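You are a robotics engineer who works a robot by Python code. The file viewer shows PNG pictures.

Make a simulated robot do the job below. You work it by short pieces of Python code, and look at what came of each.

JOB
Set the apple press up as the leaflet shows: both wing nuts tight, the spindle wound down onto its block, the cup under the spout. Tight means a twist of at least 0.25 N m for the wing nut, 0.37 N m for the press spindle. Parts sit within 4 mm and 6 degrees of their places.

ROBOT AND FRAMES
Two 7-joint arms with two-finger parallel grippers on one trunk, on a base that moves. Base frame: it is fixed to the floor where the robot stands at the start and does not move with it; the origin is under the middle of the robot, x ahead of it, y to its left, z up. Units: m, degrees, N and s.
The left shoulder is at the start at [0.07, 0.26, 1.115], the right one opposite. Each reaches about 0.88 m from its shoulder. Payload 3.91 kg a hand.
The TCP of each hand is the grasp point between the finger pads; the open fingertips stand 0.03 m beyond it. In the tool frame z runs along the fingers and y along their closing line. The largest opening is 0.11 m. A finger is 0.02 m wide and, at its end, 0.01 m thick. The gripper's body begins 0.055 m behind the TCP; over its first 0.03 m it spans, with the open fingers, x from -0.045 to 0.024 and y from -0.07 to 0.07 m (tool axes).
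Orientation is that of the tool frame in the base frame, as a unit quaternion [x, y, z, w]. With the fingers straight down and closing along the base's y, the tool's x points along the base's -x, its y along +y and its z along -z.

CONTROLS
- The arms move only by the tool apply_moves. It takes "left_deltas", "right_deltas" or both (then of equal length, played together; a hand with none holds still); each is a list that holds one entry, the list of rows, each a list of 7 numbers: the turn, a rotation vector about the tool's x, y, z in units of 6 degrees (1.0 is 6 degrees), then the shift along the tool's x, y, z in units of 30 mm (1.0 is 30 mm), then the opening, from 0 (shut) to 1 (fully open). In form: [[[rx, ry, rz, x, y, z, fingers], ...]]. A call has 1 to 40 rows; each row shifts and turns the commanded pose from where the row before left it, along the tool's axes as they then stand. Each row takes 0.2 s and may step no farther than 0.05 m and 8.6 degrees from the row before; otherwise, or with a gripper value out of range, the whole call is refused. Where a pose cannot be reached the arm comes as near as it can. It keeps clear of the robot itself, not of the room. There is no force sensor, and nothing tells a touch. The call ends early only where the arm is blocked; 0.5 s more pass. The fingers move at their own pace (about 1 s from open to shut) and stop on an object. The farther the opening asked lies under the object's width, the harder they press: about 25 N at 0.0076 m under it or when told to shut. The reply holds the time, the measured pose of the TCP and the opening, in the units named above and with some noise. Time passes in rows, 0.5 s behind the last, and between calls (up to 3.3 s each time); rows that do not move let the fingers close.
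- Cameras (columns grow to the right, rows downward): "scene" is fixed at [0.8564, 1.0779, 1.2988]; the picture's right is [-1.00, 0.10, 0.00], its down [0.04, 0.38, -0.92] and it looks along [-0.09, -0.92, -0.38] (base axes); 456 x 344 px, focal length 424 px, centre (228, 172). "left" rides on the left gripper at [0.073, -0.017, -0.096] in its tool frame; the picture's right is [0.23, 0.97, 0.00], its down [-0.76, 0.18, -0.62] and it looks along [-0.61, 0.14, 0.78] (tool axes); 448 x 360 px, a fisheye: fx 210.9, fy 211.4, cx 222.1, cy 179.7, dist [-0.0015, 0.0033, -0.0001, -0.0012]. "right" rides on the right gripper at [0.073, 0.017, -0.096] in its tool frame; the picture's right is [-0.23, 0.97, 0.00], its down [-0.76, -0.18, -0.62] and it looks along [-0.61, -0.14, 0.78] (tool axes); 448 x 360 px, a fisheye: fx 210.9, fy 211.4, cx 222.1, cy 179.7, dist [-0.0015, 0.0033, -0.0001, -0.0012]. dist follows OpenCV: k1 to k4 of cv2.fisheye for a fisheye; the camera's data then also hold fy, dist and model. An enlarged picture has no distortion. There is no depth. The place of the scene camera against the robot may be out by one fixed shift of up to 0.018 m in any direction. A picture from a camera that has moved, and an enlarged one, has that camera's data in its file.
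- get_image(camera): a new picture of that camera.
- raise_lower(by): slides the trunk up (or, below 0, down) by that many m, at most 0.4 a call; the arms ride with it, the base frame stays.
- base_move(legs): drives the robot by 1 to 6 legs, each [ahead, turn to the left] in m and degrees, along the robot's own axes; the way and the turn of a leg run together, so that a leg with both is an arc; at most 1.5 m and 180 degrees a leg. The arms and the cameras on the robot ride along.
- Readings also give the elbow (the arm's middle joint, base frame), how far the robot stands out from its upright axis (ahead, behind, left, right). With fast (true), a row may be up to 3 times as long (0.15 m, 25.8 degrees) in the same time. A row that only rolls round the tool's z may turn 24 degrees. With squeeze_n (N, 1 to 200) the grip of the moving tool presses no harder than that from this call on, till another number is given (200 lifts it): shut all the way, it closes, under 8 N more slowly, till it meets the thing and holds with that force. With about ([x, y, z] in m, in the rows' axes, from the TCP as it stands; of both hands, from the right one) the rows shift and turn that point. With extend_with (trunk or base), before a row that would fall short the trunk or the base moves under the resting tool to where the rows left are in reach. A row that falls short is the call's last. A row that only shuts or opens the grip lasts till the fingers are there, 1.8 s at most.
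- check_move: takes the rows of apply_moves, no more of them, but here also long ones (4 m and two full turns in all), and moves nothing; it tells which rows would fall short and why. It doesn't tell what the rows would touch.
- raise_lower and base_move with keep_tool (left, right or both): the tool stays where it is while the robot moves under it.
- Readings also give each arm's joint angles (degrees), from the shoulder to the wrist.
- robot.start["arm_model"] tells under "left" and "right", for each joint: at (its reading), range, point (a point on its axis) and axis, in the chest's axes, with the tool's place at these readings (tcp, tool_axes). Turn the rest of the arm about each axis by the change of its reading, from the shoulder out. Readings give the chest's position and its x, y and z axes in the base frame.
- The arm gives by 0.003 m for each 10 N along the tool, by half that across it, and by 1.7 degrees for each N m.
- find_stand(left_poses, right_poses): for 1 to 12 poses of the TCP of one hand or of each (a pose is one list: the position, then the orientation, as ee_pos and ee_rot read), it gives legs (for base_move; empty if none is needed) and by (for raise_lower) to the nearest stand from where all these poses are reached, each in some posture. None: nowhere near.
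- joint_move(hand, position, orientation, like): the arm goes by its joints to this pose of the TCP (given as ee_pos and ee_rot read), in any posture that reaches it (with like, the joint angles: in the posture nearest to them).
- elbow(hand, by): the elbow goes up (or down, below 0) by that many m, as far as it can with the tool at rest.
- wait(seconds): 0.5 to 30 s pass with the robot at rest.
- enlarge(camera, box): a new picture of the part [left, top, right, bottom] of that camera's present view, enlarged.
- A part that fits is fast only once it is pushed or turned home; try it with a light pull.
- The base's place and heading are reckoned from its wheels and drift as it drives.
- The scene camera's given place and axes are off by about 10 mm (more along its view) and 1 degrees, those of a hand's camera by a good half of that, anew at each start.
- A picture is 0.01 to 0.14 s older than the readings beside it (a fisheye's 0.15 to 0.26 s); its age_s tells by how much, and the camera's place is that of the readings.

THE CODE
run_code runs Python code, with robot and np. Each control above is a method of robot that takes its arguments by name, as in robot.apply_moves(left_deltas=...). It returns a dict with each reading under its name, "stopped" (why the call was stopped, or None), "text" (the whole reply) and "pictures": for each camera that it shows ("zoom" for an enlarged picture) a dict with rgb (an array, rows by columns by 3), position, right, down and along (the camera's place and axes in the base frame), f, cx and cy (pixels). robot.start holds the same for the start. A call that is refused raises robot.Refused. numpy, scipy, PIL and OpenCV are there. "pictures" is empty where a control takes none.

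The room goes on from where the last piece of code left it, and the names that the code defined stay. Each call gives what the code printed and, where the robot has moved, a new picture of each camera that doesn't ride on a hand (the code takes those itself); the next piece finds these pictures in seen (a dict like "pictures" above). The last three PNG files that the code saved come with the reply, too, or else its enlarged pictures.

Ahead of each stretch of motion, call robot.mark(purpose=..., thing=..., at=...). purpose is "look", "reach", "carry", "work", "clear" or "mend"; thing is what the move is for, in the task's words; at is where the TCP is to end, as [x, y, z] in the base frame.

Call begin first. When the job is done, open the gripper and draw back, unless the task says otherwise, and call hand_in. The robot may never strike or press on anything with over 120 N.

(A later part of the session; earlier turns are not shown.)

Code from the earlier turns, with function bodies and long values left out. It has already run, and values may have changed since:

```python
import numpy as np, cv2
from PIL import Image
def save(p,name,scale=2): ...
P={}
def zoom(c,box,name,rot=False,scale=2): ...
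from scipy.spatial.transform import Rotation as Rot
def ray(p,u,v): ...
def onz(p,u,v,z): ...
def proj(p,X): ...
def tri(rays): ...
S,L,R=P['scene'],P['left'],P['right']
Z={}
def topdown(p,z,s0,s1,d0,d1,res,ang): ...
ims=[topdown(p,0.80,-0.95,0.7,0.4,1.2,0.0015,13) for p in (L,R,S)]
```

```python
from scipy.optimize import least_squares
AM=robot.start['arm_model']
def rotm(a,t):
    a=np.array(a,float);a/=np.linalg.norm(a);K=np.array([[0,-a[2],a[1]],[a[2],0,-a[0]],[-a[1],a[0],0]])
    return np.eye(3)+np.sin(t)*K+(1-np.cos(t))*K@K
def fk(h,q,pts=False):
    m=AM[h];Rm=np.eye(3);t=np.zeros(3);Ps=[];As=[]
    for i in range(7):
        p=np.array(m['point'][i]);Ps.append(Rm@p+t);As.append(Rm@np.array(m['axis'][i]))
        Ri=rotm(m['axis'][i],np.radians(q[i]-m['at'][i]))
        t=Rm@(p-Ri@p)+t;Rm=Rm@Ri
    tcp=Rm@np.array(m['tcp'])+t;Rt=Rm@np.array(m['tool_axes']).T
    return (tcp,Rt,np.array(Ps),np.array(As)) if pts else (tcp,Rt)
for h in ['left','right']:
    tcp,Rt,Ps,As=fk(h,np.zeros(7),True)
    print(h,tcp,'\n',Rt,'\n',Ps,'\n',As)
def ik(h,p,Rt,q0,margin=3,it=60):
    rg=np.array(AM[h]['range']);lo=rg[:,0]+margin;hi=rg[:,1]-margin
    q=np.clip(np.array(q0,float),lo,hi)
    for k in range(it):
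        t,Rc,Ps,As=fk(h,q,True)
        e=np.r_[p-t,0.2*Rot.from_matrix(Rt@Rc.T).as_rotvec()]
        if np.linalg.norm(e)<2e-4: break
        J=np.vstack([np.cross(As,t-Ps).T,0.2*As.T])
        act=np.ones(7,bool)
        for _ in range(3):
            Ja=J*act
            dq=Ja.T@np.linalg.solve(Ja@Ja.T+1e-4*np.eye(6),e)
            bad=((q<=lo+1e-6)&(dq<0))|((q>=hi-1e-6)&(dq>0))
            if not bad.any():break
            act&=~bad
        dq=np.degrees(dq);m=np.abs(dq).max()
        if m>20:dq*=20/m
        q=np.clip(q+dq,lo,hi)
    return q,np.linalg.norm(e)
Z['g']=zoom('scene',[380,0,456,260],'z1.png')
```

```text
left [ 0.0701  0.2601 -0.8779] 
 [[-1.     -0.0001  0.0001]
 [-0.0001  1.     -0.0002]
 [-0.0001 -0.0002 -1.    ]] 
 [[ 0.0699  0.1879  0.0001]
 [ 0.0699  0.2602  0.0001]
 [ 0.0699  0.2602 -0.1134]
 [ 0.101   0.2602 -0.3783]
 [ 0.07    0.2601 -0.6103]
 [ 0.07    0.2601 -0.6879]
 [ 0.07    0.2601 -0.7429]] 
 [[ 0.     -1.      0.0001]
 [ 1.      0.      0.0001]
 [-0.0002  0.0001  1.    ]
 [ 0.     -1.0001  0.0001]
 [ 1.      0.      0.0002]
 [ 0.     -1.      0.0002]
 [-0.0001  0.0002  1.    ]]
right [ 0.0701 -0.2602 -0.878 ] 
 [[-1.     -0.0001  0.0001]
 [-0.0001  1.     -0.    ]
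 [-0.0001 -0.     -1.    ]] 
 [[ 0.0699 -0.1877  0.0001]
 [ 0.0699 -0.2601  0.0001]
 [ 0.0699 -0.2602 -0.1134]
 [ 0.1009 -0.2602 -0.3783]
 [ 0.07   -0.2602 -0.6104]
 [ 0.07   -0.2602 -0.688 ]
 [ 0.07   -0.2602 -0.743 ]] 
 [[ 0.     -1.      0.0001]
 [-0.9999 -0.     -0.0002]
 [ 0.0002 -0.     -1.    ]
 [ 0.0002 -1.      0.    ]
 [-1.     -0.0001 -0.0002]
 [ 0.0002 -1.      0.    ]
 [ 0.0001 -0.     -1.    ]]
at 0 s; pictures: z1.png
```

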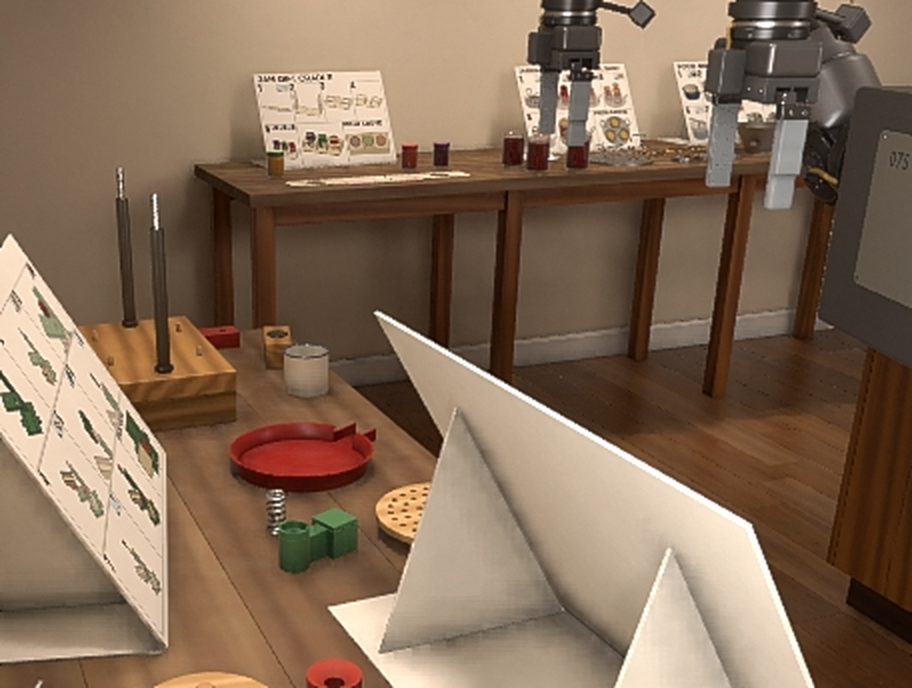

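```python
def ony(p,u,v,y):
    o,d=ray(p,u,v); return o+d*(y-o[1])/d[1]
g=Z['g']
for y in (-0.18,-0.12,-0.06,0):
    print(y,'chest',ony(g,822/2,315/2,y),ony(g,858/2,90/2,y),'col',ony(g,868/2,350/2,y),ony(g,828/2,560/2,y))
for z in (0.1,0.2,0.3):
    print('base',z,onz(L,445/2,63/2,z),onz(R,550/2,30/2,z))
ANG=13.0
def T2B(d,s,z=0):
    a=np.radians(ANG);return np.array([d*np.cos(a)-s*np.sin(a),d*np.sin(a)+s*np.cos(a),z])
def B2T(X):
    a=np.radians(ANG);return np.array([X[0]*np.cos(a)+X[1]*np.sin(a),-X[0]*np.sin(a)+X[1]*np.cos(a),X[2]])
Z['h']=zoom('scene',[130,55,250,175],'z1.png')
Z['i']=zoom('left',[15,235,55,275],'z2.png',True)
Z['j']=zoom('right',[195,195,295,255],'z3.png',True)
for u,v in [(450,175),(215,200),(700,200)]:
    print('leg',B2T(onz(L,u/2,v/2,0)))
for u,v in [(392,237),(612,133)]:
    print('leg',B2T(onz(R,u/2,v/2,0)))
```

```text
-0.18 chest [ 0.1102 -0.18    0.9371] [ 0.1154 -0.18    1.1974] col [ 0.0424 -0.18    0.8909] [ 0.0402 -0.18    0.5993]
-0.12 chest [ 0.1458 -0.12    0.9544] [ 0.1508 -0.12    1.2023] col [ 0.0812 -0.12    0.9104] [ 0.0791 -0.12    0.6326]
-0.06 chest [ 0.1814 -0.06    0.9716] [ 0.1861 -0.06    1.2071] col [ 0.12   -0.06    0.9298] [ 0.118 -0.06   0.666]
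0 chest [0.217  0.     0.9889] [0.2214 0.     1.2119] col [0.1589 0.     0.9493] [0.157  0.     0.6994]
base 0.1 [0.2695 0.0743 0.1   ] [ 0.27   -0.0113  0.1   ]
base 0.2 [0.2723 0.0747 0.2   ] [ 0.2766 -0.0366  0.2   ]
base 0.3 [0.2751 0.0751 0.3   ] [ 0.2832 -0.0619  0.3   ]
leg [0.6144 0.0277 0.    ]
leg [ 0.6408 -0.7474  0.    ]
leg [0.622  0.8762 0.    ]
leg [ 0.6473 -0.7446  0.    ]
leg [0.613  0.0157 0.    ]
at 0 s; pictures: z1.png, z2.png, z3.png
```

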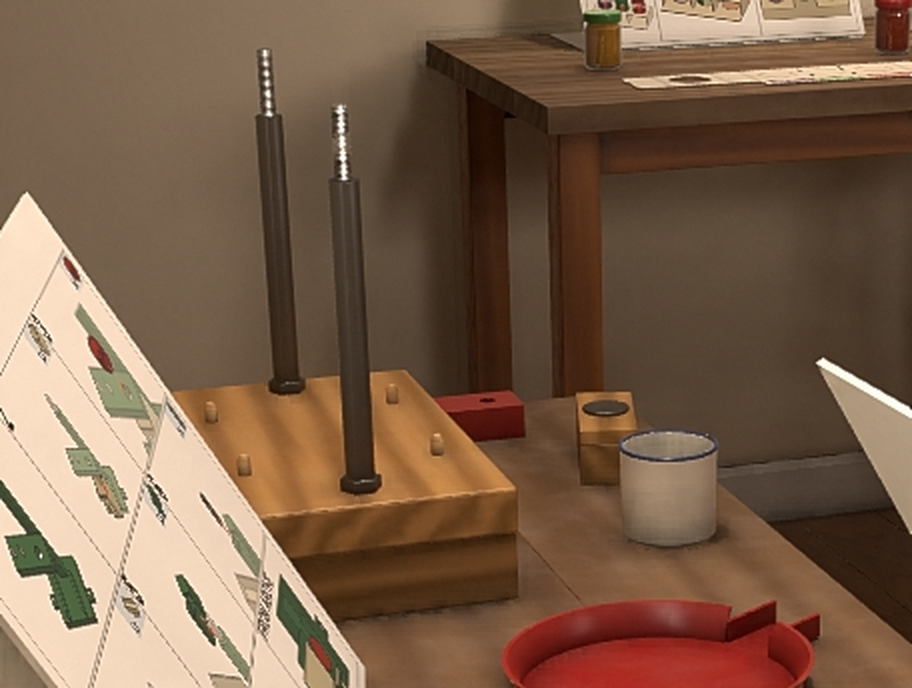

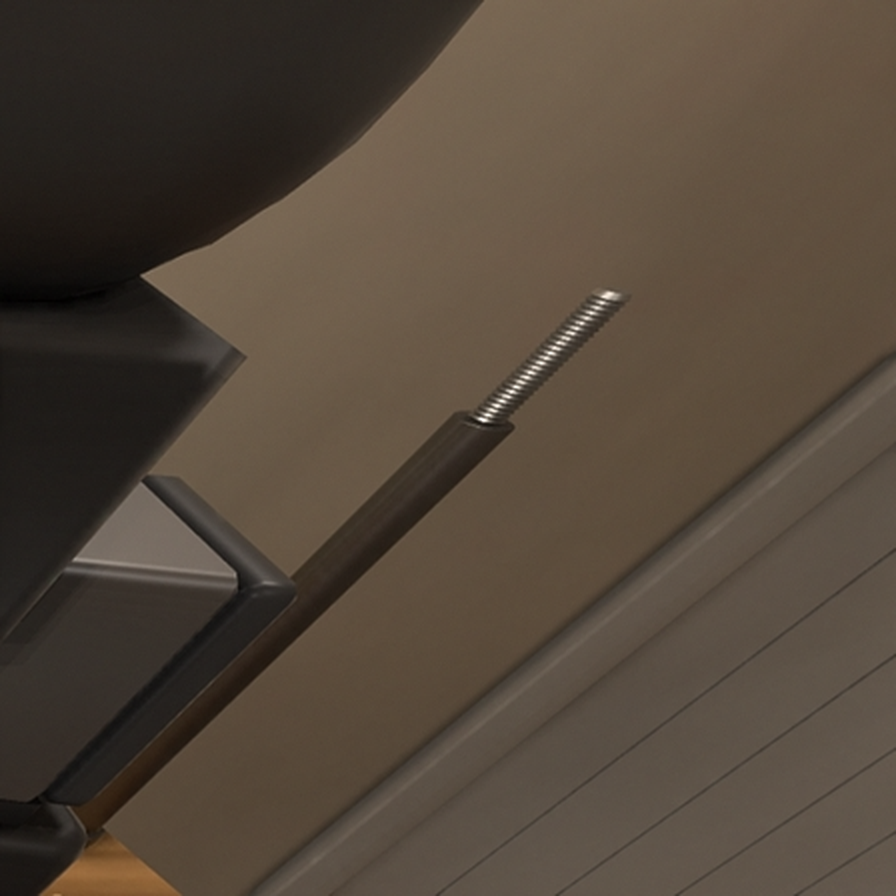

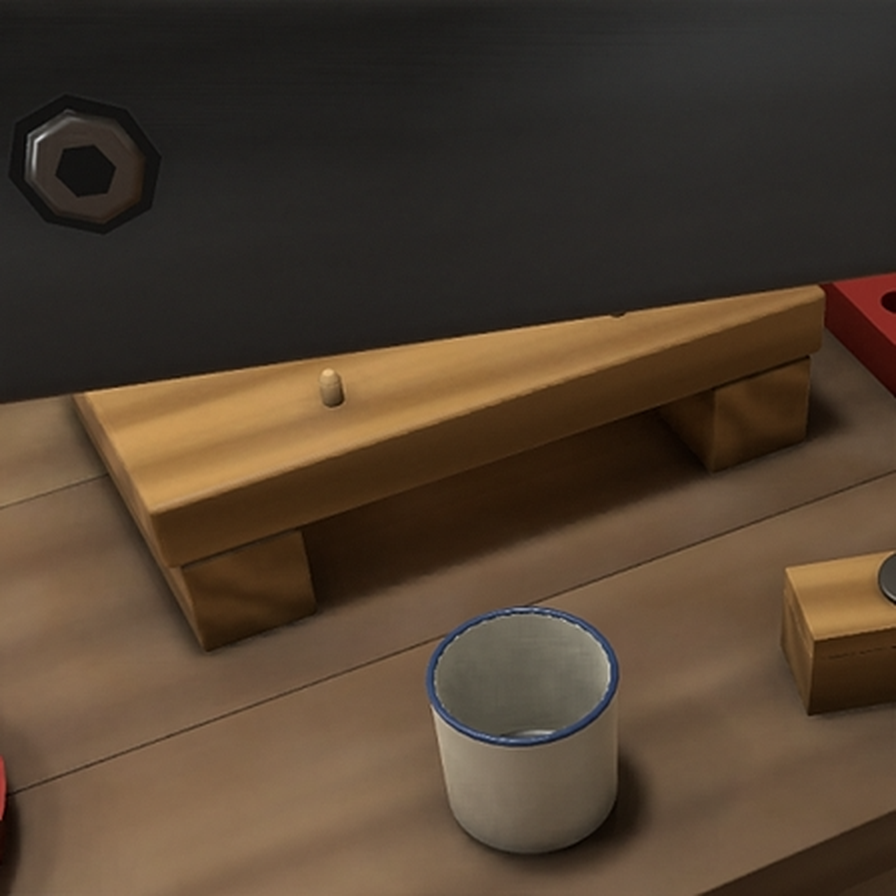

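```python
def dr(p,u,v,rot=False,scale=2):
    H,W=p['rgb'].shape[:2]
    u=u/scale;v=v/scale
    if rot: u=W-u;v=H-v
    return ray(p,u,v)
def rz(r,z):
    o,d=r;return o+d*(z-o[2])/d[2]
for nm,rs in dict(
 topFL=[dr(Z['h'],516,488),dr(Z['j'],153,512,True)],
 topFR=[dr(Z['h'],406,371),dr(Z['j'],822,289,True)],
 footFL=[dr(Z['h'],518,596),dr(Z['j'],207,650,True)],
 pinFL=[dr(Z['h'],436,435),dr(Z['j'],329,371,True)],
 postRtop=[dr(Z['h'],264,49),dr(Z['i'],612,293,True)],
 postRsh=[dr(Z['h'],269,116),dr(Z['i'],486,420,True)]).items():
    X,e=tri(rs);print(nm,B2T(X),np.round(e,4))
for nm,uv in dict(postL=(361,488),postR=(287,389),pinBL=(245,473),pinBR=(212,420),pinFL=(437,453),pinFR=(393,401)).items():
    print(nm,B2T(rz(dr(Z['h'],*uv),0.868)))
```

```text
topFL [ 0.7458 -0.4203  0.8697] [0.002 0.002]
topFR [ 0.7521 -0.678   0.873 ] [0.0035 0.0035]
footFL [ 0.7457 -0.4247  0.8029] [0.0025 0.0025]
pinFL [ 0.7744 -0.494   0.8828] [0.0022 0.0022]
postRtop [ 0.8336 -0.6634  1.0877] [0.0042 0.0042]
postRsh [ 0.8333 -0.6641  1.048 ] [0.0051 0.0051]
postL [ 0.8281 -0.4482  0.868 ]
postR [ 0.8316 -0.6659  0.868 ]
pinBL [ 0.8861 -0.497   0.868 ]
pinBR [ 0.8881 -0.6109  0.868 ]
pinFL [ 0.7717 -0.4997  0.868 ]
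pinFR [ 0.7726 -0.6168  0.868 ]
at 0 s; pictures: none, as the robot has not moved
```

```python
def Rz(a):return rotm([0,0,1],np.radians(a))
def Rdown(phi,tilt=0,tdir=0):
    # tool z down, tool x at azimuth phi; then lean the fingertips toward azimuth tdir by tilt
    x=np.array([np.cos(np.radians(phi)),np.sin(np.radians(phi)),0]);z=np.array([0,0,-1.]);y=np.cross(z,x)
    Rm=np.c_[x,y,z]
    ax=np.array([np.sin(np.radians(tdir)),-np.cos(np.radians(tdir)),0])
    return rotm(ax,np.radians(tilt))@Rm
def selfclear(h,q):
    t,Rt,Ps,As=fk(h,q,True)
    pts=[Ps[3]+(Ps[4]-Ps[3])*a for a in np.linspace(0,1,5)]+[Ps[2]+(Ps[3]-Ps[2])*a for a in (0.3,0.6)]+[Ps[5],Ps[6],t-Rt[:,2]*0.09,t+Rt@np.array([0.05,0,-0.1])]
    pts=np.array(pts)
    def box(lo,hi): return np.linalg.norm(np.maximum(np.maximum(np.array(lo)-pts,pts-np.array(hi)),0),axis=1).min()
    return min(box([-.12,-.16,-.18],[.125,.16,.1]),box([-.1,-.11,-1.2],[.09,.11,0]))-0.055
rng=np.random.default_rng(0)
def solveall(h,p,Rt,n=14):
    rg=np.array(AM[h]['range']);out=[]
    for i in range(n):
        q0=AM[h]['at'] if i==0 else rg[:,0]+(rg[:,1]-rg[:,0])*rng.random(7)
        q,e=ik(h,p,Rt,q0,it=40)
        if e<1e-3: out.append(q)
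    return out
def test(stand,zs,items):
    d,s,hd=stand
    for nm,h,p,Rt in items:
        res=[]
        for zc in zs:
            pc=Rz(-hd)@(np.array(p)-np.array([d,s,zc]));Rc=Rz(-hd)@Rt
            qs=solveall(h,pc,Rc,10)
            qs=[q for q in qs if selfclear(h,q)>0.0]
            res.append(len(qs))
        print('  %-14s %-5s'%(nm,h),res)
items=[('drainpick','left',(0.58,-0.06,0.817),Rdown(90,90,0)),
('drainpick2','left',(0.58,-0.06,0.817),Rdown(-90,90,0)),
('drainplace','left',(0.78,-0.555,0.89),Rdown(90,90,0)),
('drainplace2','left',(0.78,-0.555,0.89),Rdown(-90,90,0)),
('drainpick','right',(0.58,-0.07,0.817),Rdown(105,90,15)),
('drainplace','right',(0.78,-0.555,0.89),Rdown(90,90,0)),
('plate','left',(0.93,0.185,0.85),Rdown(0)),
('plateplace','left',(0.83,-0.555,1.0),Rdown(0)),
('nut','left',(1.05,0.13,0.835),Rdown(0)),
('nutplace','left',(0.83,-0.445,1.12),Rdown(0)),
('basket','right',(1.0,-0.7,0.92),Rdown(90)),
('spindle','right',(1.05,-0.45,0.95),Rdown(0)),
('spindleplace','right',(0.83,-0.555,1.2),Rdown(0)),
('block','right',(0.635,-0.66,0.84),Rdown(90)),
('cup','right',(0.63,-0.51,0.86),Rdown(0))]
import time
for st in [(0.22,-0.36,0),(0.36,-0.36,0)]:
    t0=time.time();print(st);test(st,[1.0,1.115,1.25,1.4],items);print(time.time()-t0)
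```

```text
(0.22, -0.36, 0)
  drainpick      left  [0, 4, 3, 2]
  drainpick2     left  [0, 3, 4, 5]
  drainplace     left  [3, 0, 0, 0]
  drainplace2    left  [3, 0, 0, 0]
  drainpick      right [0, 0, 0, 0]
  drainplace     right [3, 3, 2, 2]
  plate          left  [0, 0, 0, 0]
  plateplace     left  [0, 0, 0, 0]
  nut            left  [0, 0, 0, 0]
  nutplace       left  [0, 0, 0, 0]
  basket         right [0, 0, 0, 0]
  spindle        right [0, 0, 0, 0]
  spindleplace   right [0, 0, 3, 3]
  block          right [2, 3, 5, 4]
  cup            right [2, 0, 2, 5]
14.876462697982788
(0.36, -0.36, 0)
  drainpick      left  [0, 3, 1, 3]
  drainpick2     left  [0, 4, 2, 4]
  drainplace     left  [0, 0, 0, 0]
  drainplace2    left  [0, 0, 0, 0]
  drainpick      right [0, 0, 0, 0]
  drainplace     right [0, 0, 3, 2]
  plate          left  [7, 5, 4, 3]
  plateplace     left  [0, 0, 0, 0]
  nut            left  [0, 2, 0, 0]
  nutplace       left  [4, 1, 2, 2]
  basket         right [2, 3, 3, 5]
  spindle        right [0, 1, 3, 0]
  spindleplace   right [0, 3, 3, 2]
  block          right [0, 0, 3, 6]
  cup            right [0, 0, 1, 1]
14.730104207992554
at 0 s; pictures: none, as the robot has not moved
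```

```python
Z['k']=zoom('scene',[350,0,456,85],'z1.png')
Z['l']=zoom('scene',[300,0,376,60],'z2.png')
Z['m']=zoom('scene',[188,145,264,200],'z3.png')
```

```text
at 0 s; pictures: z1.png, z2.png, z3.png
```

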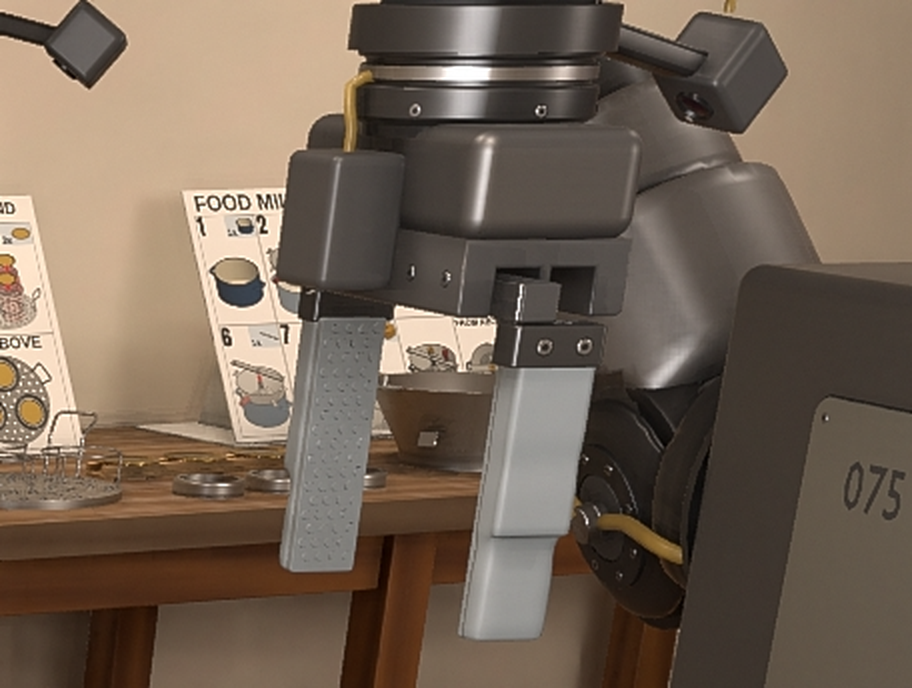

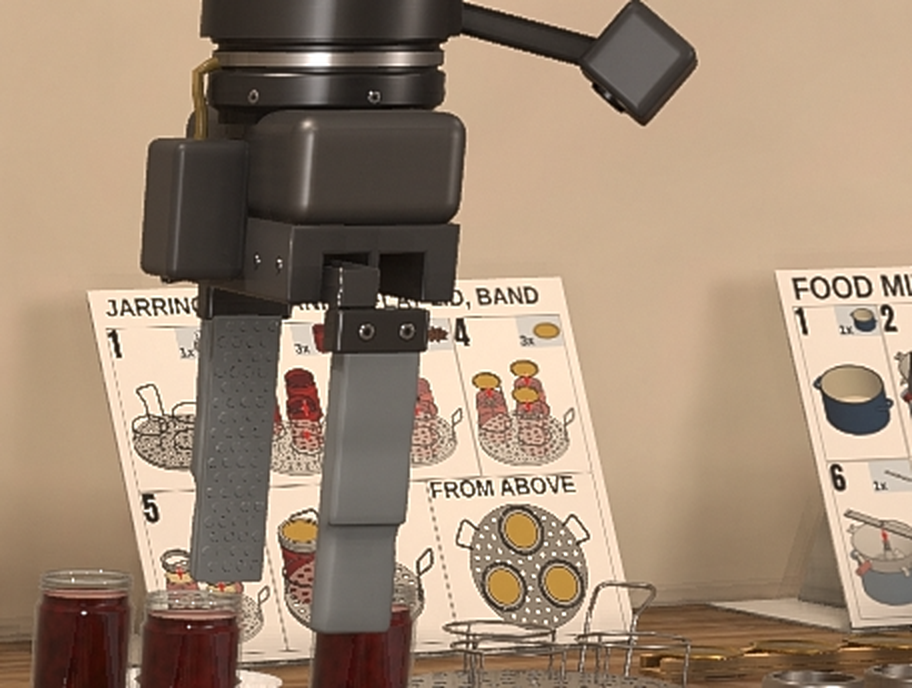

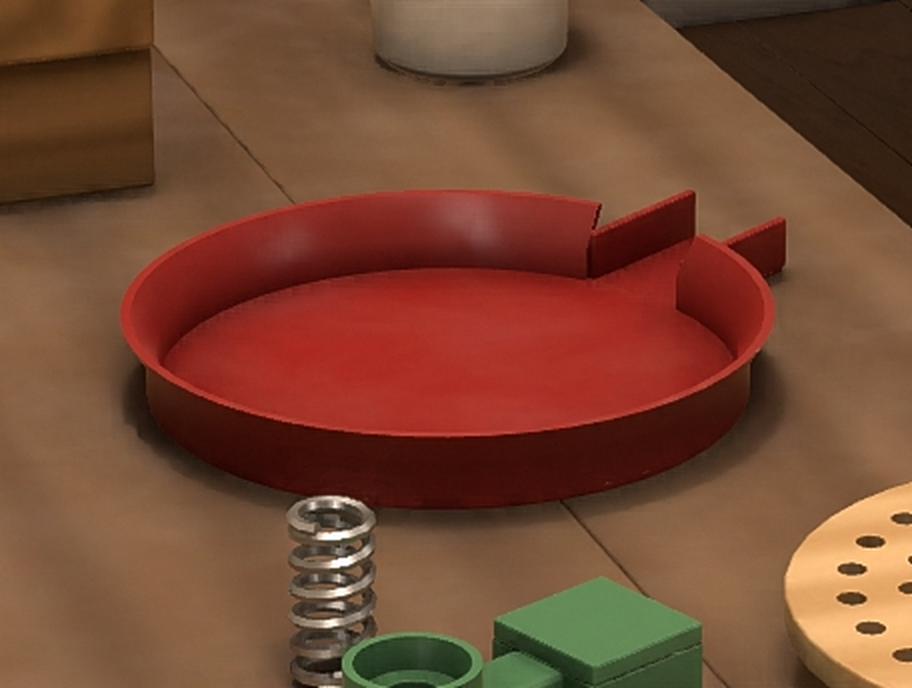

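```python
def circ(p,pts,z,rot=False,scale=2):
    X=np.array([rz(dr(p,u,v,rot,scale),z) for u,v in pts])[:,:2]
    A=np.c_[2*X,np.ones(len(X))];b=(X**2).sum(1);c=np.linalg.lstsq(A,b,rcond=None)[0]
    r=np.sqrt(c[2]+c[0]**2+c[1]**2)
    return np.array([c[0],c[1],z]),r,np.std(np.linalg.norm(X-c[:2],axis=1))
m=Z['m']
bot=[(150,410),(250,480),(460,508),(600,495),(700,455),(748,400)]
top=[(121,315),(200,235),(440,190),(590,202),(740,255),(775,315),(700,392),(450,438),(250,411),(150,362)]
flo=[(165,362),(260,295),(440,267),(580,277),(700,322),(735,355)]
for nm,pts,zs in [('bot',bot,[0.80]),('top',top,[0.818,0.822,0.826]),('floor',flo,[0.802,0.804])]:
    for z in zs:
        c,r,e=circ(m,pts,z);print(nm,B2T(c),round(r,4),round(e,4))
for nm,uv,z in [('gapR',(590,277),.803),('gapL',(677,309),.803),('tipR',(695,191),.815),('tipL',(785,218),.815),('tipRb',(695,238),.803),('tipLb',(785,263),.803)]:
    print(nm,B2T(rz(dr(m,*uv),z)))
a=Z['a'];f=Z['f']
pa=[(178,540),(230,432),(395,371),(560,430),(648,580),(590,700),(420,747),(250,675)]
pf=[(240,515),(330,345),(480,230),(650,180),(780,262),(700,455),(520,578),(380,622),(280,595)]
for z in (0.815,0.82,0.825):
    for p_,pts in ((a,pa),(f,pf)):
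        c,r,e=circ(p_,pts,z,True);print('drain',B2T(c),round(r,4),round(e,4))
pd=[(222,335),(270,268),(360,228),(465,211),(250,392),(310,435),(385,462)]
for z in (0.815,0.82,0.825):
    c,r,e=circ(Z['d'],pd,z);print('drainS',B2T(c),round(r,4),round(e,4))
c,r,e=circ(Z['j'],[(428,672),(525,606),(619,675),(525,746),(455,630),(595,722)],0.862,True);print('cup',B2T(c),r,e)
```

```text
bot [ 0.711  -0.2626  0.8   ] 0.0756 0.0005
top [ 0.708  -0.2707  0.818 ] 0.0823 0.0004
top [ 0.711  -0.2613  0.822 ] 0.0816 0.0004
top [ 0.7141 -0.2519  0.826 ] 0.0809 0.0004
floor [ 0.7093 -0.2656  0.802 ] 0.0728 0.0003
floor [ 0.7107 -0.2611  0.804 ] 0.0725 0.0003
gapR [ 0.6551 -0.3136  0.803 ]
gapL [ 0.6412 -0.2854  0.803 ]
tipR [ 0.6177 -0.3351  0.815 ]
tipL [ 0.6022 -0.3087  0.815 ]
tipRb [ 0.6189 -0.3314  0.803 ]
tipLb [ 0.6027 -0.3067  0.803 ]
drain [ 0.6441 -0.0685  0.815 ] 0.0718 0.001
drain [ 0.6325 -0.0609  0.815 ] 0.0696 0.0012
drain [ 0.6403 -0.0677  0.82  ] 0.071 0.001
drain [ 0.6283 -0.0644  0.82  ] 0.0688 0.0012
drain [ 0.6365 -0.0668  0.825 ] 0.0702 0.001
drain [ 0.6242 -0.068   0.825 ] 0.068 0.0011
drainS [ 0.6182 -0.0685  0.815 ] 0.0732 0.0004
drainS [ 0.6229 -0.0589  0.82  ] 0.0725 0.0004
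drainS [ 0.6276 -0.0493  0.825 ] 0.0717 0.0004
cup [ 0.6324 -0.5048  0.862 ] 0.03021845478834539 0.00028882789515870846
at 0 s; pictures: none, as the robot has not moved
```

```python
def test2(stand,zs,items,n=16):
    d,s,hd=stand
    for nm,h,p,Rt in items:
        res=[]
        for zc in zs:
            pc=Rz(-hd)@(np.array(p)-np.array([d,s,zc]));Rc=Rz(-hd)@Rt
            qs=solveall(h,pc,Rc,n)
            qs=[q for q in qs if selfclear(h,q)>0.0]
            rg=np.array(AM[h]['range'])
            mg=[np.minimum(q-rg[:,0],rg[:,1]-q).min() for q in qs]
            res.append((len(qs),np.round(qs[int(np.argmax(mg))]).astype(int).tolist() if qs else None))
        print('  %-12s %-5s'%(nm,h),res)
items=[('traypick','right',(0.665,-0.333,0.835),Rdown(327,20,57)),
('trayplace','right',(0.754,-0.594,0.905),Rdown(297,20,27)),
('drainpick','left',(0.55,-0.065,0.817),Rdown(-90,90,0)),
('drainplace','left',(0.75,-0.555,0.89),Rdown(-90,86,-4)),
('drainpre','left',(0.69,-0.55,0.92),Rdown(-90,86,-4))]
for st in [(0.20,-0.42,-15),(0.20,-0.48,-10),(0.16,-0.50,-5)]:
    print(st);test2(st,[1.115,1.25],items)
```

```text
(0.2, -0.42, -15)
  traypick     right [(3, [100, -20, -109, 85, -52, 0, 35]), (4, [59, -17, -81, 66, -70, -35, -3])]
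  trayplace    right [(2, [98, 12, -94, 91, -71, -5, 38]), (4, [28, -15, -19, 91, 13, -104, -121])]
  drainpick    left  [(3, [-56, 3, 25, 136, 3, 6, 112]), (6, [-47, 1, 21, 110, 1, 25, 106])]
  drainplace   left  [(0, None), (4, [17, -10, -62, 77, 73, -15, 93])]
  drainpre     left  [(0, None), (0, None)]
(0.2, -0.48, -10)
  traypick     right [(0, None), (0, None)]
  trayplace    right [(4, [116, 5, -123, 98, -45, 4, 58]), (7, [91, 8, -113, 90, -53, -13, 44])]
  drainpick    left  [(3, [-60, 49, -12, 131, 58, 6, 121]), (4, [-21, -13, 70, 102, -60, 16, 92])]
  drainplace   left  [(0, None), (6, [73, -3, -133, 92, -11, -108, -121])]
  drainpre     left  [(0, None), (0, None)]
(0.16, -0.5, -5)
  traypick     right [(4, [85, -20, -88, 65, -72, -13, 20]), (0, None)]
  trayplace    right [(5, [109, 10, -114, 91, -56, 3, 52]), (5, [86, 11, -103, 83, -60, -15, 38])]
  drainpick    left  [(5, [-19, -5, 62, 127, -53, -2, 118]), (5, [-3, -11, 83, 96, -78, 2, 85])]
  drainplace   left  [(2, [30, -6, -66, 98, 77, -36, 77]), (8, [19, -6, -61, 78, 61, -18, 98])]
  drainpre     left  [(0, None), (4, [20, -2, -75, 92, 78, -25, 89])]
at 0 s; pictures: none, as the robot has not moved
```

```python
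items=[('traypick','left',(0.626,-0.266,0.835),Rdown(273,20,3)),
('trayplace','left',(0.754,-0.516,0.905),Rdown(243,20,-27)),
('drainpick','left',(0.55,-0.065,0.817),Rdown(-90,90,0)),
('drainpre0','left',(0.50,-0.065,0.83),Rdown(-90,90,0)),
('drainplace','left',(0.75,-0.555,0.89),Rdown(-90,86,4)),
('drainpre','left',(0.69,-0.56,0.92),Rdown(-90,86,4))]
for st in [(0.15,-0.55,-10),(0.17,-0.60,0),(0.13,-0.50,-20)]:
    print(st);test2(st,[1.15,1.27],items)
```

```text
(0.15, -0.55, -10)
  traypick     left  [(7, [100, 56, -121, 135, -69, -32, -92]), (10, [-3, 0, 15, 122, 7, -99, 82])]
  trayplace    left  [(2, [104, 22, -111, 101, -62, -8, -119]), (7, [90, 21, -114, 93, -54, -18, -127])]
  drainpick    left  [(4, [-48, 24, 28, 116, 5, 11, 127]), (5, [-34, 13, 32, 93, -12, 27, 112])]
  drainpre0    left  [(3, [-59, 64, -24, 117, 77, 8, 139]), (3, [-13, -4, 84, 90, -75, 14, 88])]
  drainplace   left  [(6, [16, -8, -45, 102, 67, -22, 63]), (5, [64, 5, -114, 82, -57, -109, -97])]
  drainpre     left  [(0, None), (2, [5, -7, -49, 96, 64, -9, 73])]
(0.17, -0.6, 0)
  traypick     left  [(3, [98, 53, -117, 129, -65, -28, -105]), (6, [76, 52, -112, 115, -51, -39, -123])]
  trayplace    left  [(1, [103, 16, -110, 98, -60, -6, -125]), (6, [89, 15, -113, 91, -53, -16, -133])]
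  drainpick    left  [(6, [-22, 12, 52, 109, -44, 8, 117]), (7, [-24, 17, 34, 86, -28, 26, 106])]
  drainpre0    left  [(5, [-23, 7, 64, 113, -55, 10, 118]), (0, None)]
  drainplace   left  [(3, [23, -1, -63, 101, 74, -31, 71]), (5, [24, 2, -75, 79, 73, -25, 98])]
  drainpre     left  [(1, [9, -10, -54, 116, 68, -24, 51]), (1, [16, 2, -72, 95, 77, -21, 82])]
(0.13, -0.5, -20)
  traypick     left  [(8, [107, -9, 133, 139, 51, -36, -96]), (12, [78, 59, -121, 124, -53, -47, -100])]
  trayplace    left  [(5, [104, 28, -112, 102, -64, -9, -114]), (7, [90, 27, -114, 95, -55, -20, -121])]
  drainpick    left  [(4, [-10, -9, 93, 118, -71, 4, 111]), (8, [-37, 3, 40, 96, -13, 27, 110])]
  drainpre0    left  [(2, [-47, -5, 54, 123, -22, 15, 121]), (2, [-49, 8, 27, 101, 7, 30, 119])]
  drainplace   left  [(0, None), (6, [9, -11, -29, 82, 55, -3, 78])]
  drainpre     left  [(2, [15, -10, -47, 111, 81, -17, 49]), (2, [4, -11, -38, 94, 64, -5, 71])]
at 0 s; pictures: none, as the robot has not moved
```

```python
print('other table leg',onz(R,95/2,318/2,0))
for uv in [(225,345),(265,380),(503,378),(716,396)]:
    print(rz(dr(Z['g'],*uv),0))
print('other table corner',rz(dr(Z['g'],252,195),0.8),rz(dr(Z['g'],740,165),0.8))
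# leaflet tops
print('plum top',[B2T(ony(S,231/2,178/2,y)) for y in (-0.1,-0.05,0)],[B2T(ony(S,174/2,262/2,y)) for y in (0.25,0.3)])
print(B2T(tri([ray(S,174/2,264/2),ray(R,841/2,524/2)])[0]))
print('apple top',[B2T(ony(S,507/2,236/2,y)) for y in (0.2,0.22)],[B2T(ony(S,790/2,396/2,y)) for y in (0.6,0.62)])
robot.mark(purpose='reach',thing='tray',at=[0.67,-0.12,0.84])
r=robot.raise_lower(by=0.135);print(r['text'])
LOG=[]
def snap(c,name=None,rot=True):
    r=robot.get_image(camera=c);p=r['pictures'][c]
    p=dict(p);p['cam']=c
    for k in r:
        if k not in('pictures','text'):p['rd_'+k]=r[k]
    LOG.append(p)
    if name:
        im=Image.fromarray(p['rgb'])
        if rot: im=im.rotate(180)
        im.resize((im.width*2,im.height*2),Image.LANCZOS).save(name)
    return p
pl=snap('left','l.png');pr=snap('right','r.png');print(pl.keys())
```

```text
other table leg [ 0.7215 -2.0252  0.    ]
[ 0.7776 -3.2363  0.    ]
[ 0.645  -2.7847  0.    ]
[-0.2197 -2.7247  0.    ]
[-0.9075 -2.4606  0.    ]
other table corner [ 0.7176 -1.9509  0.8   ] [-0.8291 -2.3676  0.8   ]
plum top [array([ 1.0019, -0.3339,  1.0675]), array([ 1.005 , -0.2833,  1.0773]), array([ 1.0082, -0.2328,  1.0871])] [array([1.0859, 0.0059, 1.0544]), array([1.0853, 0.0573, 1.0692])]
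[1.0848 0.0465 1.0618]
apple top [array([0.7438, 0.0335, 1.0586]), array([0.7514, 0.0523, 1.064 ])] [array([0.7105, 0.4518, 1.0553]), array([0.7258, 0.4687, 1.0655])]
time: 2.2
left_ee_pos: [0.3749, 0.0974, 1.2937]
left_ee_rot: [0.0, 1.0, 0.0, 0.0]
left_opening: 0.11
left_joint angles: [143.2, 16.9, -95.7, 113.2, -76.9, 50.6, -170.2]
left_elbow: [0.2963, 0.3398, 1.542]
right_ee_pos: [0.419, -0.3206, 1.2945]
right_ee_rot: [0.001, 1.0, 0.0, 0.0]
right_opening: 0.1101
right_joint angles: [-18.0, 147.0, 41.7, 111.6, -72.4, 51.6, 151.1]
right_elbow: [0.1927, -0.4495, 1.553]
trunk travel left (down, up): [-0.76, 0.18]
robot x, y, heading: [0.0008, 0.0001, -0.4]
stands out: [0.472, 0.284, 0.4, 0.529]
chest position: [0.0016, -0.0002, 1.2476]
chest axes: [[1.0, 0.0, -0.0003], [0.0, 1.0, 0.0001], [0.0003, -0.0001, 1.0]]
dict_keys(['position', 'right', 'down', 'along', 'f', 'cx', 'cy', 'fy', 'dist', 'model', 'age_s', 'rgb', 'cam', 'rd_stopped', 'rd_taken'])
at 2 s; pictures: scene, l.png, r.png
```

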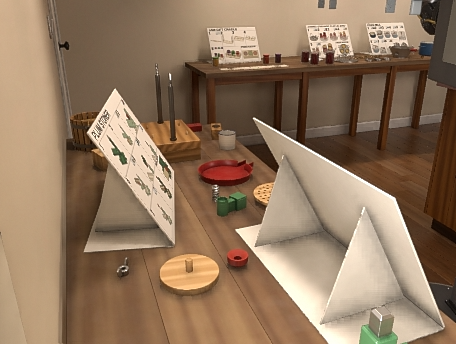

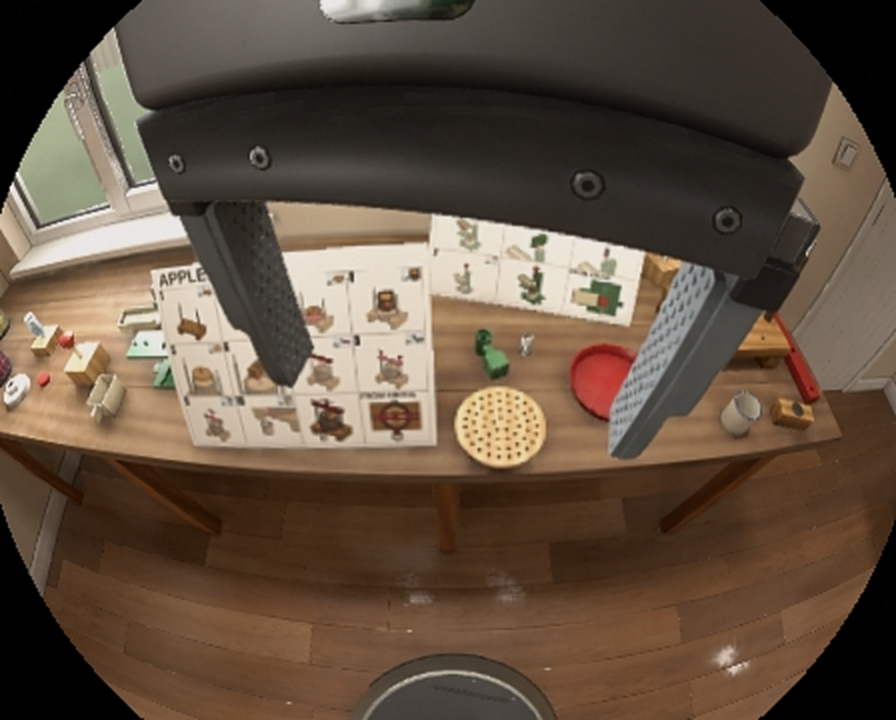

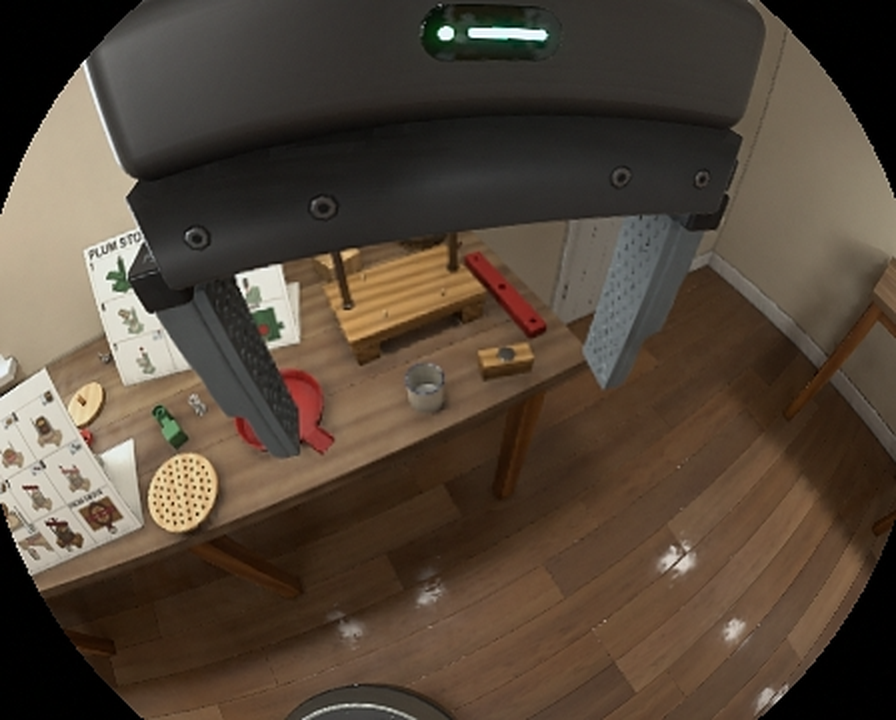

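```python
Z['n']=zoom('left',[228,170,305,245],'z1.png',True)
Z['o']=zoom('left',[262,130,330,170],'z2.png',True)
Z['p']=zoom('right',[165,165,305,245],'z3.png',True)
```

```text
at 2 s; pictures: z1.png, z2.png, z3.png
```

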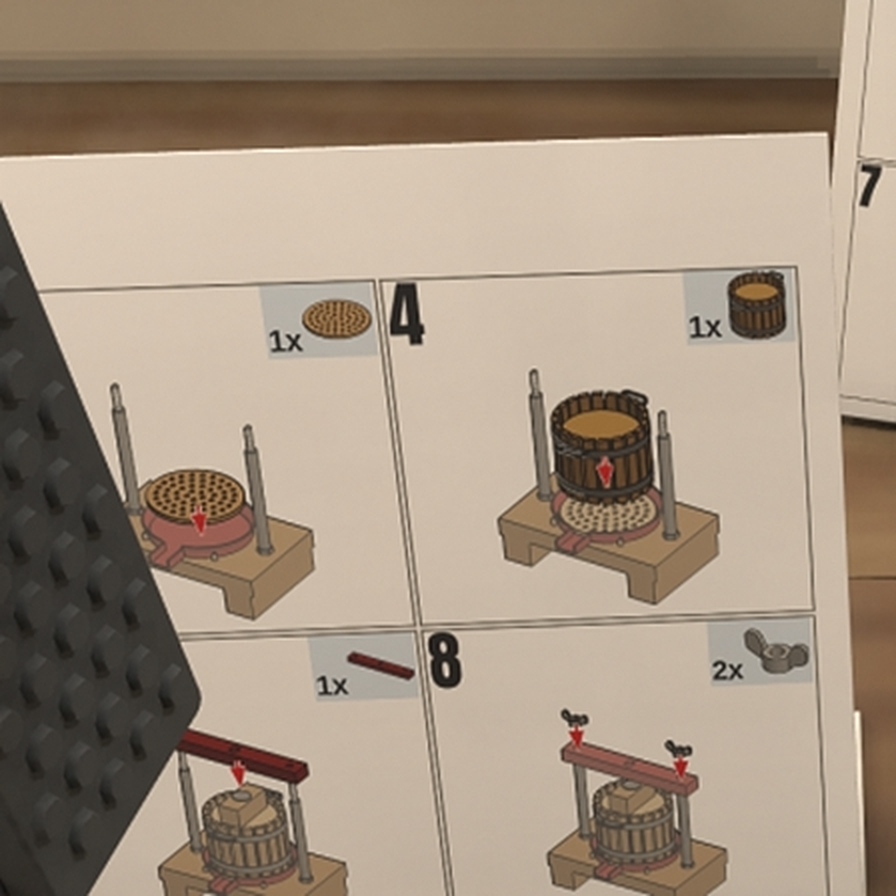

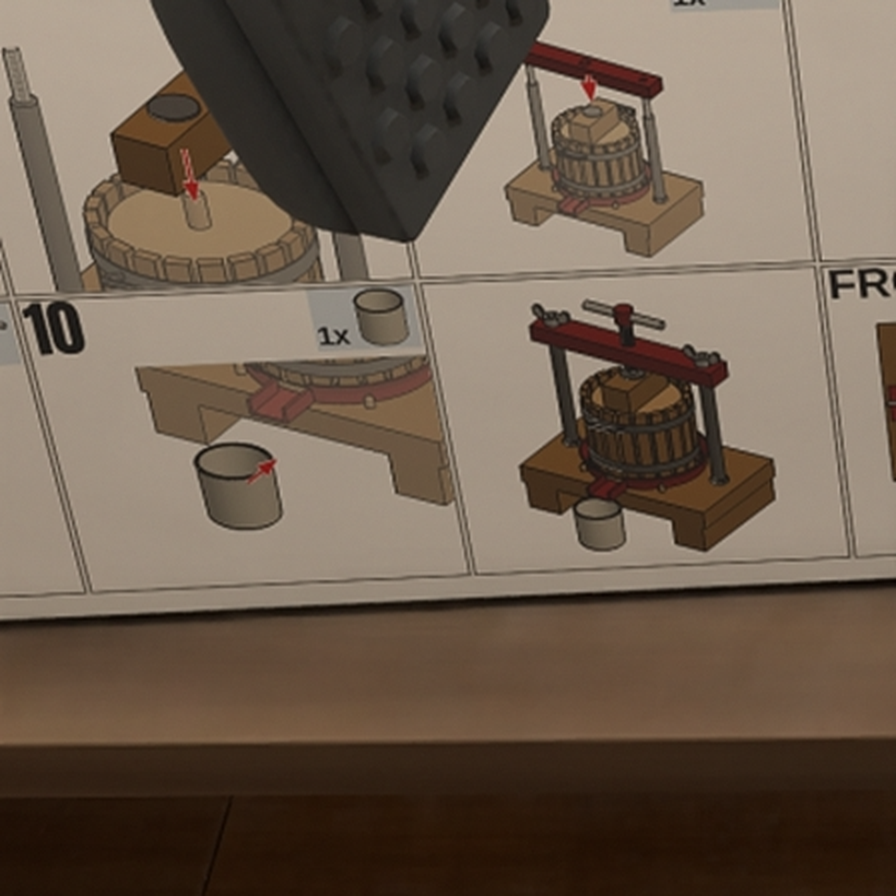

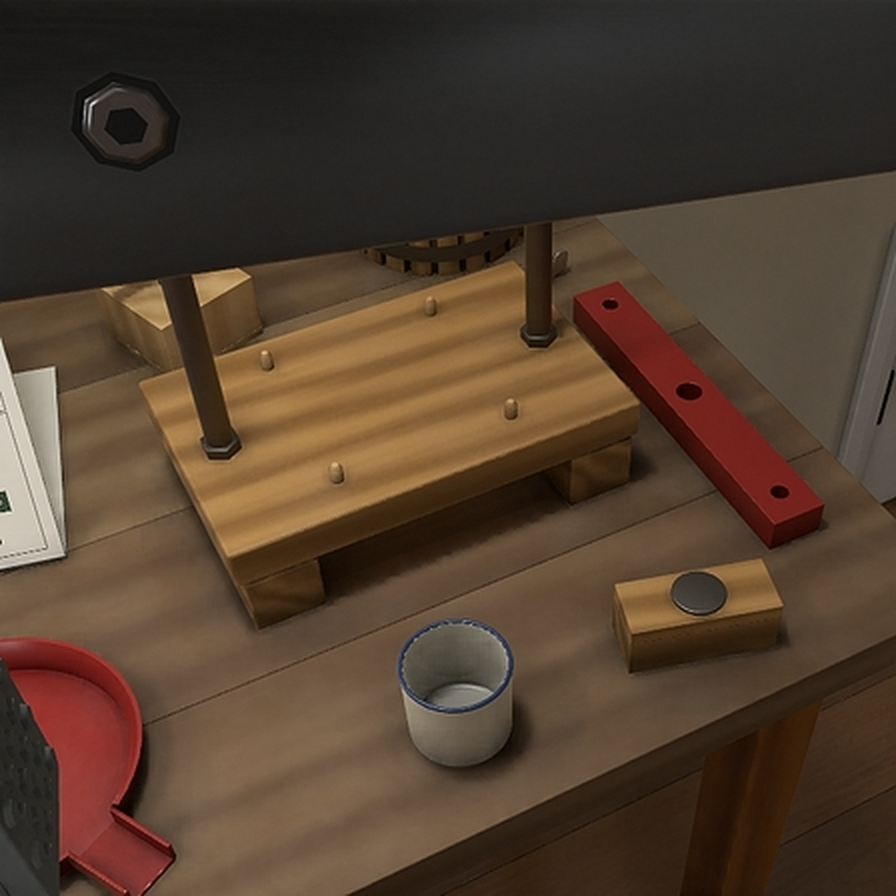

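```python
Z['top']=zoom('left',[234,133,270,169],'z1.png',True)
Z['fin']=zoom('left',[268,133,304,169],'z2.png',True)
Z['q']=zoom('right',[195,220,245,250],'z3.png',True)
print(Z['top']['f'],Z['fin']['f'])
print('nut2',B2T(rz(dr(Z['p'],560,262,True),0.815)))
for nm,uv,z in [('FL',(228,559),.87),('FR',(639,403),.87),('BR',(514,262),.87),('BL',(139,384),.87),('pFL',(336,479),.87),('pFR',(511,414),.87),('pBL',(267,365),.87),('pBR',(431,311),.87),('postL',(220,447),.87),('postR',(538,339),.87),('h1',(610,303),.82),('h2',(689,391),.82),('h3',(780,491),.82)]:
    print(nm,B2T(rz(dr(Z['p'],*uv,True),z)))
```

```text
1671.2 1671.2
nut2 [ 0.9765 -0.7409  0.815 ]
FL [ 0.7497 -0.4203  0.87  ]
FR [ 0.7604 -0.6848  0.87  ]
BR [ 0.9227 -0.6775  0.87  ]
BL [ 0.9133 -0.4144  0.87  ]
pFL [ 0.7813 -0.4953  0.87  ]
pFR [ 0.7862 -0.6102  0.87  ]
pBL [ 0.8952 -0.4916  0.87  ]
pBR [ 0.899  -0.6057  0.87  ]
postL [ 0.8368 -0.4428  0.87  ]
postR [ 0.8423 -0.6561  0.87  ]
h1 [ 0.9106 -0.7481  0.82  ]
h2 [ 0.8032 -0.751   0.82  ]
h3 [ 0.6966 -0.7546  0.82  ]
at 2 s; pictures: z1.png, z2.png, z3.png
```

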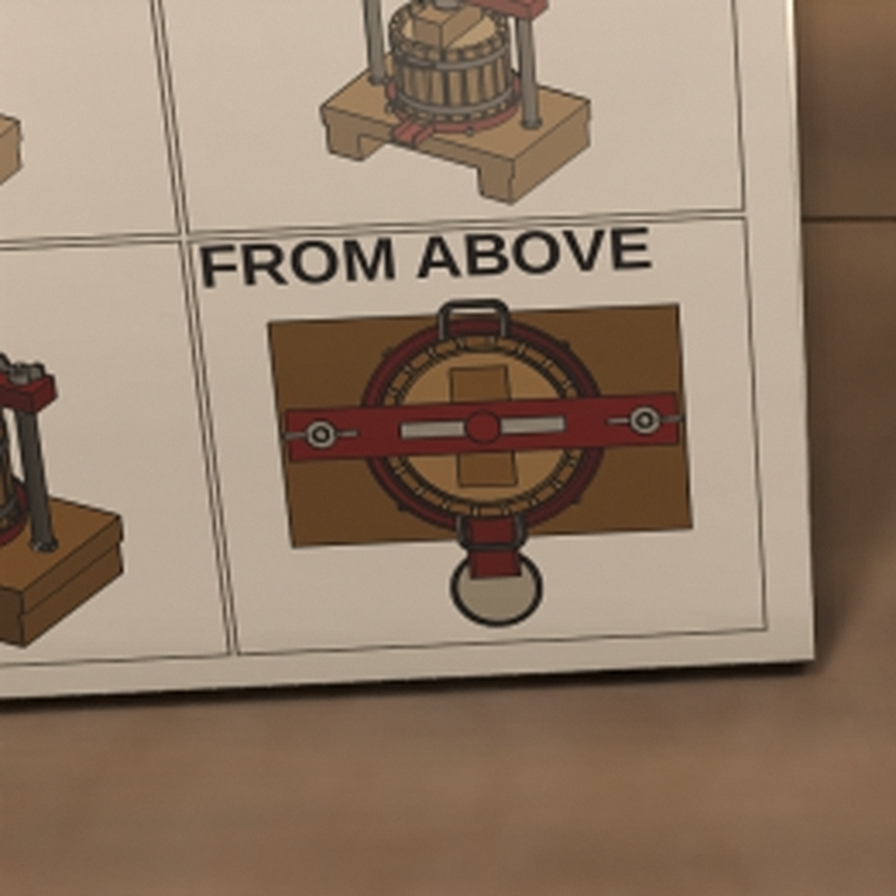

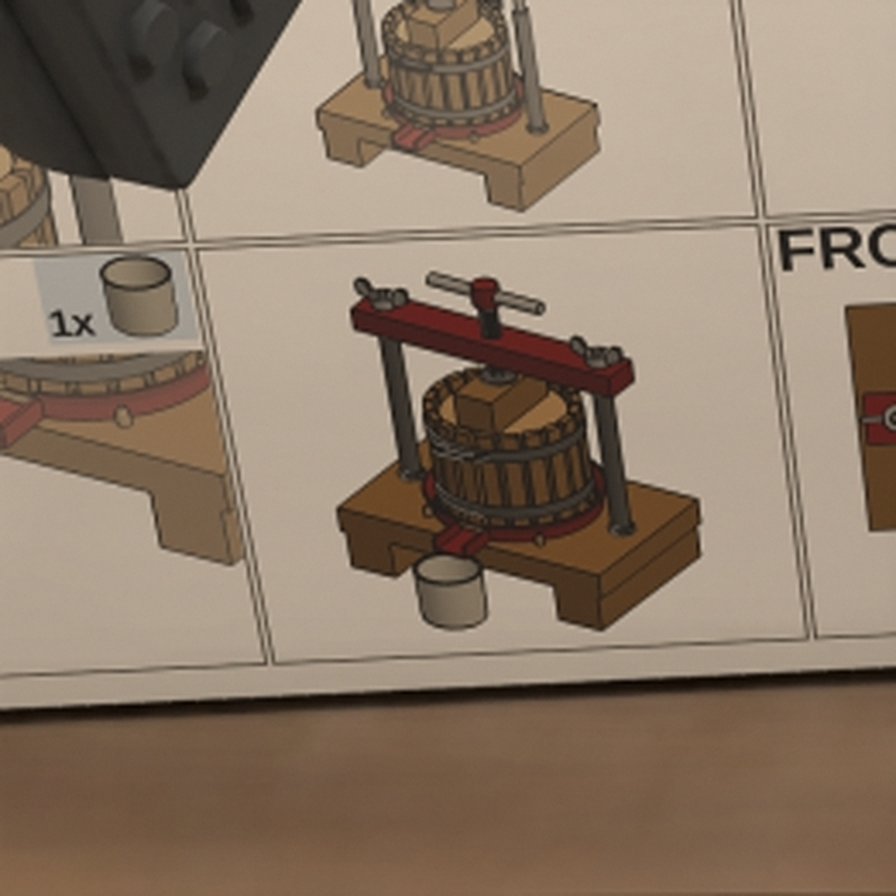

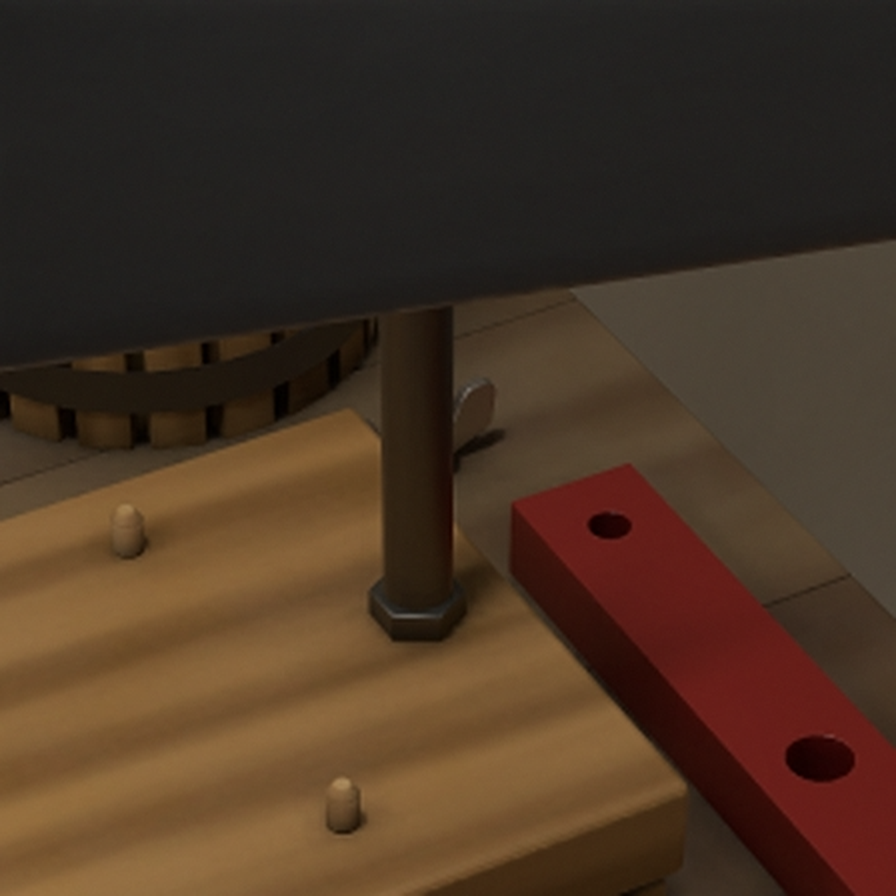

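```python
tgt=T2B(0.15,-0.55);hd=np.degrees(np.arctan2(tgt[1],tgt[0]));dist=np.hypot(*tgt[:2])
print(hd,dist)
r=robot.base_move(legs=[[0,hd],[dist,0],[0,3-hd]]);print(r['text'])
ST=r
pl=snap('left','l.png');pr=snap('right','r.png')
```

```text
-61.74488129694223 0.570087712549569
time: 11.2
left_ee_pos: [0.6488, -0.3673, 1.2936]
left_ee_rot: [-0.046, 0.999, 0.0, 0.001]
left_opening: 0.11
left_joint angles: [142.8, 17.0, -95.5, 113.8, -76.6, 50.1, -169.5]
left_elbow: [0.5493, -0.1279, 1.5455]
right_ee_pos: [0.7312, -0.7799, 1.2943]
right_ee_rot: [-0.044, 0.999, 0.0, 0.0]
right_opening: 0.1101
right_joint angles: [-18.6, 146.3, 42.7, 112.1, -72.9, 50.9, 151.6]
right_elbow: [0.5217, -0.9297, 1.555]
trunk travel left (down, up): [-0.76, 0.18]
robot x, y, heading: [0.2863, -0.4991, 4.9]
stands out: [0.471, 0.284, 0.4, 0.533]
chest position: [0.2852, -0.497, 1.2501]
chest axes: [[0.996, 0.0895, 0.0], [-0.0895, 0.996, 0.0007], [0.0001, -0.0007, 1.0]]
at 11 s; pictures: scene, l.png, r.png
```

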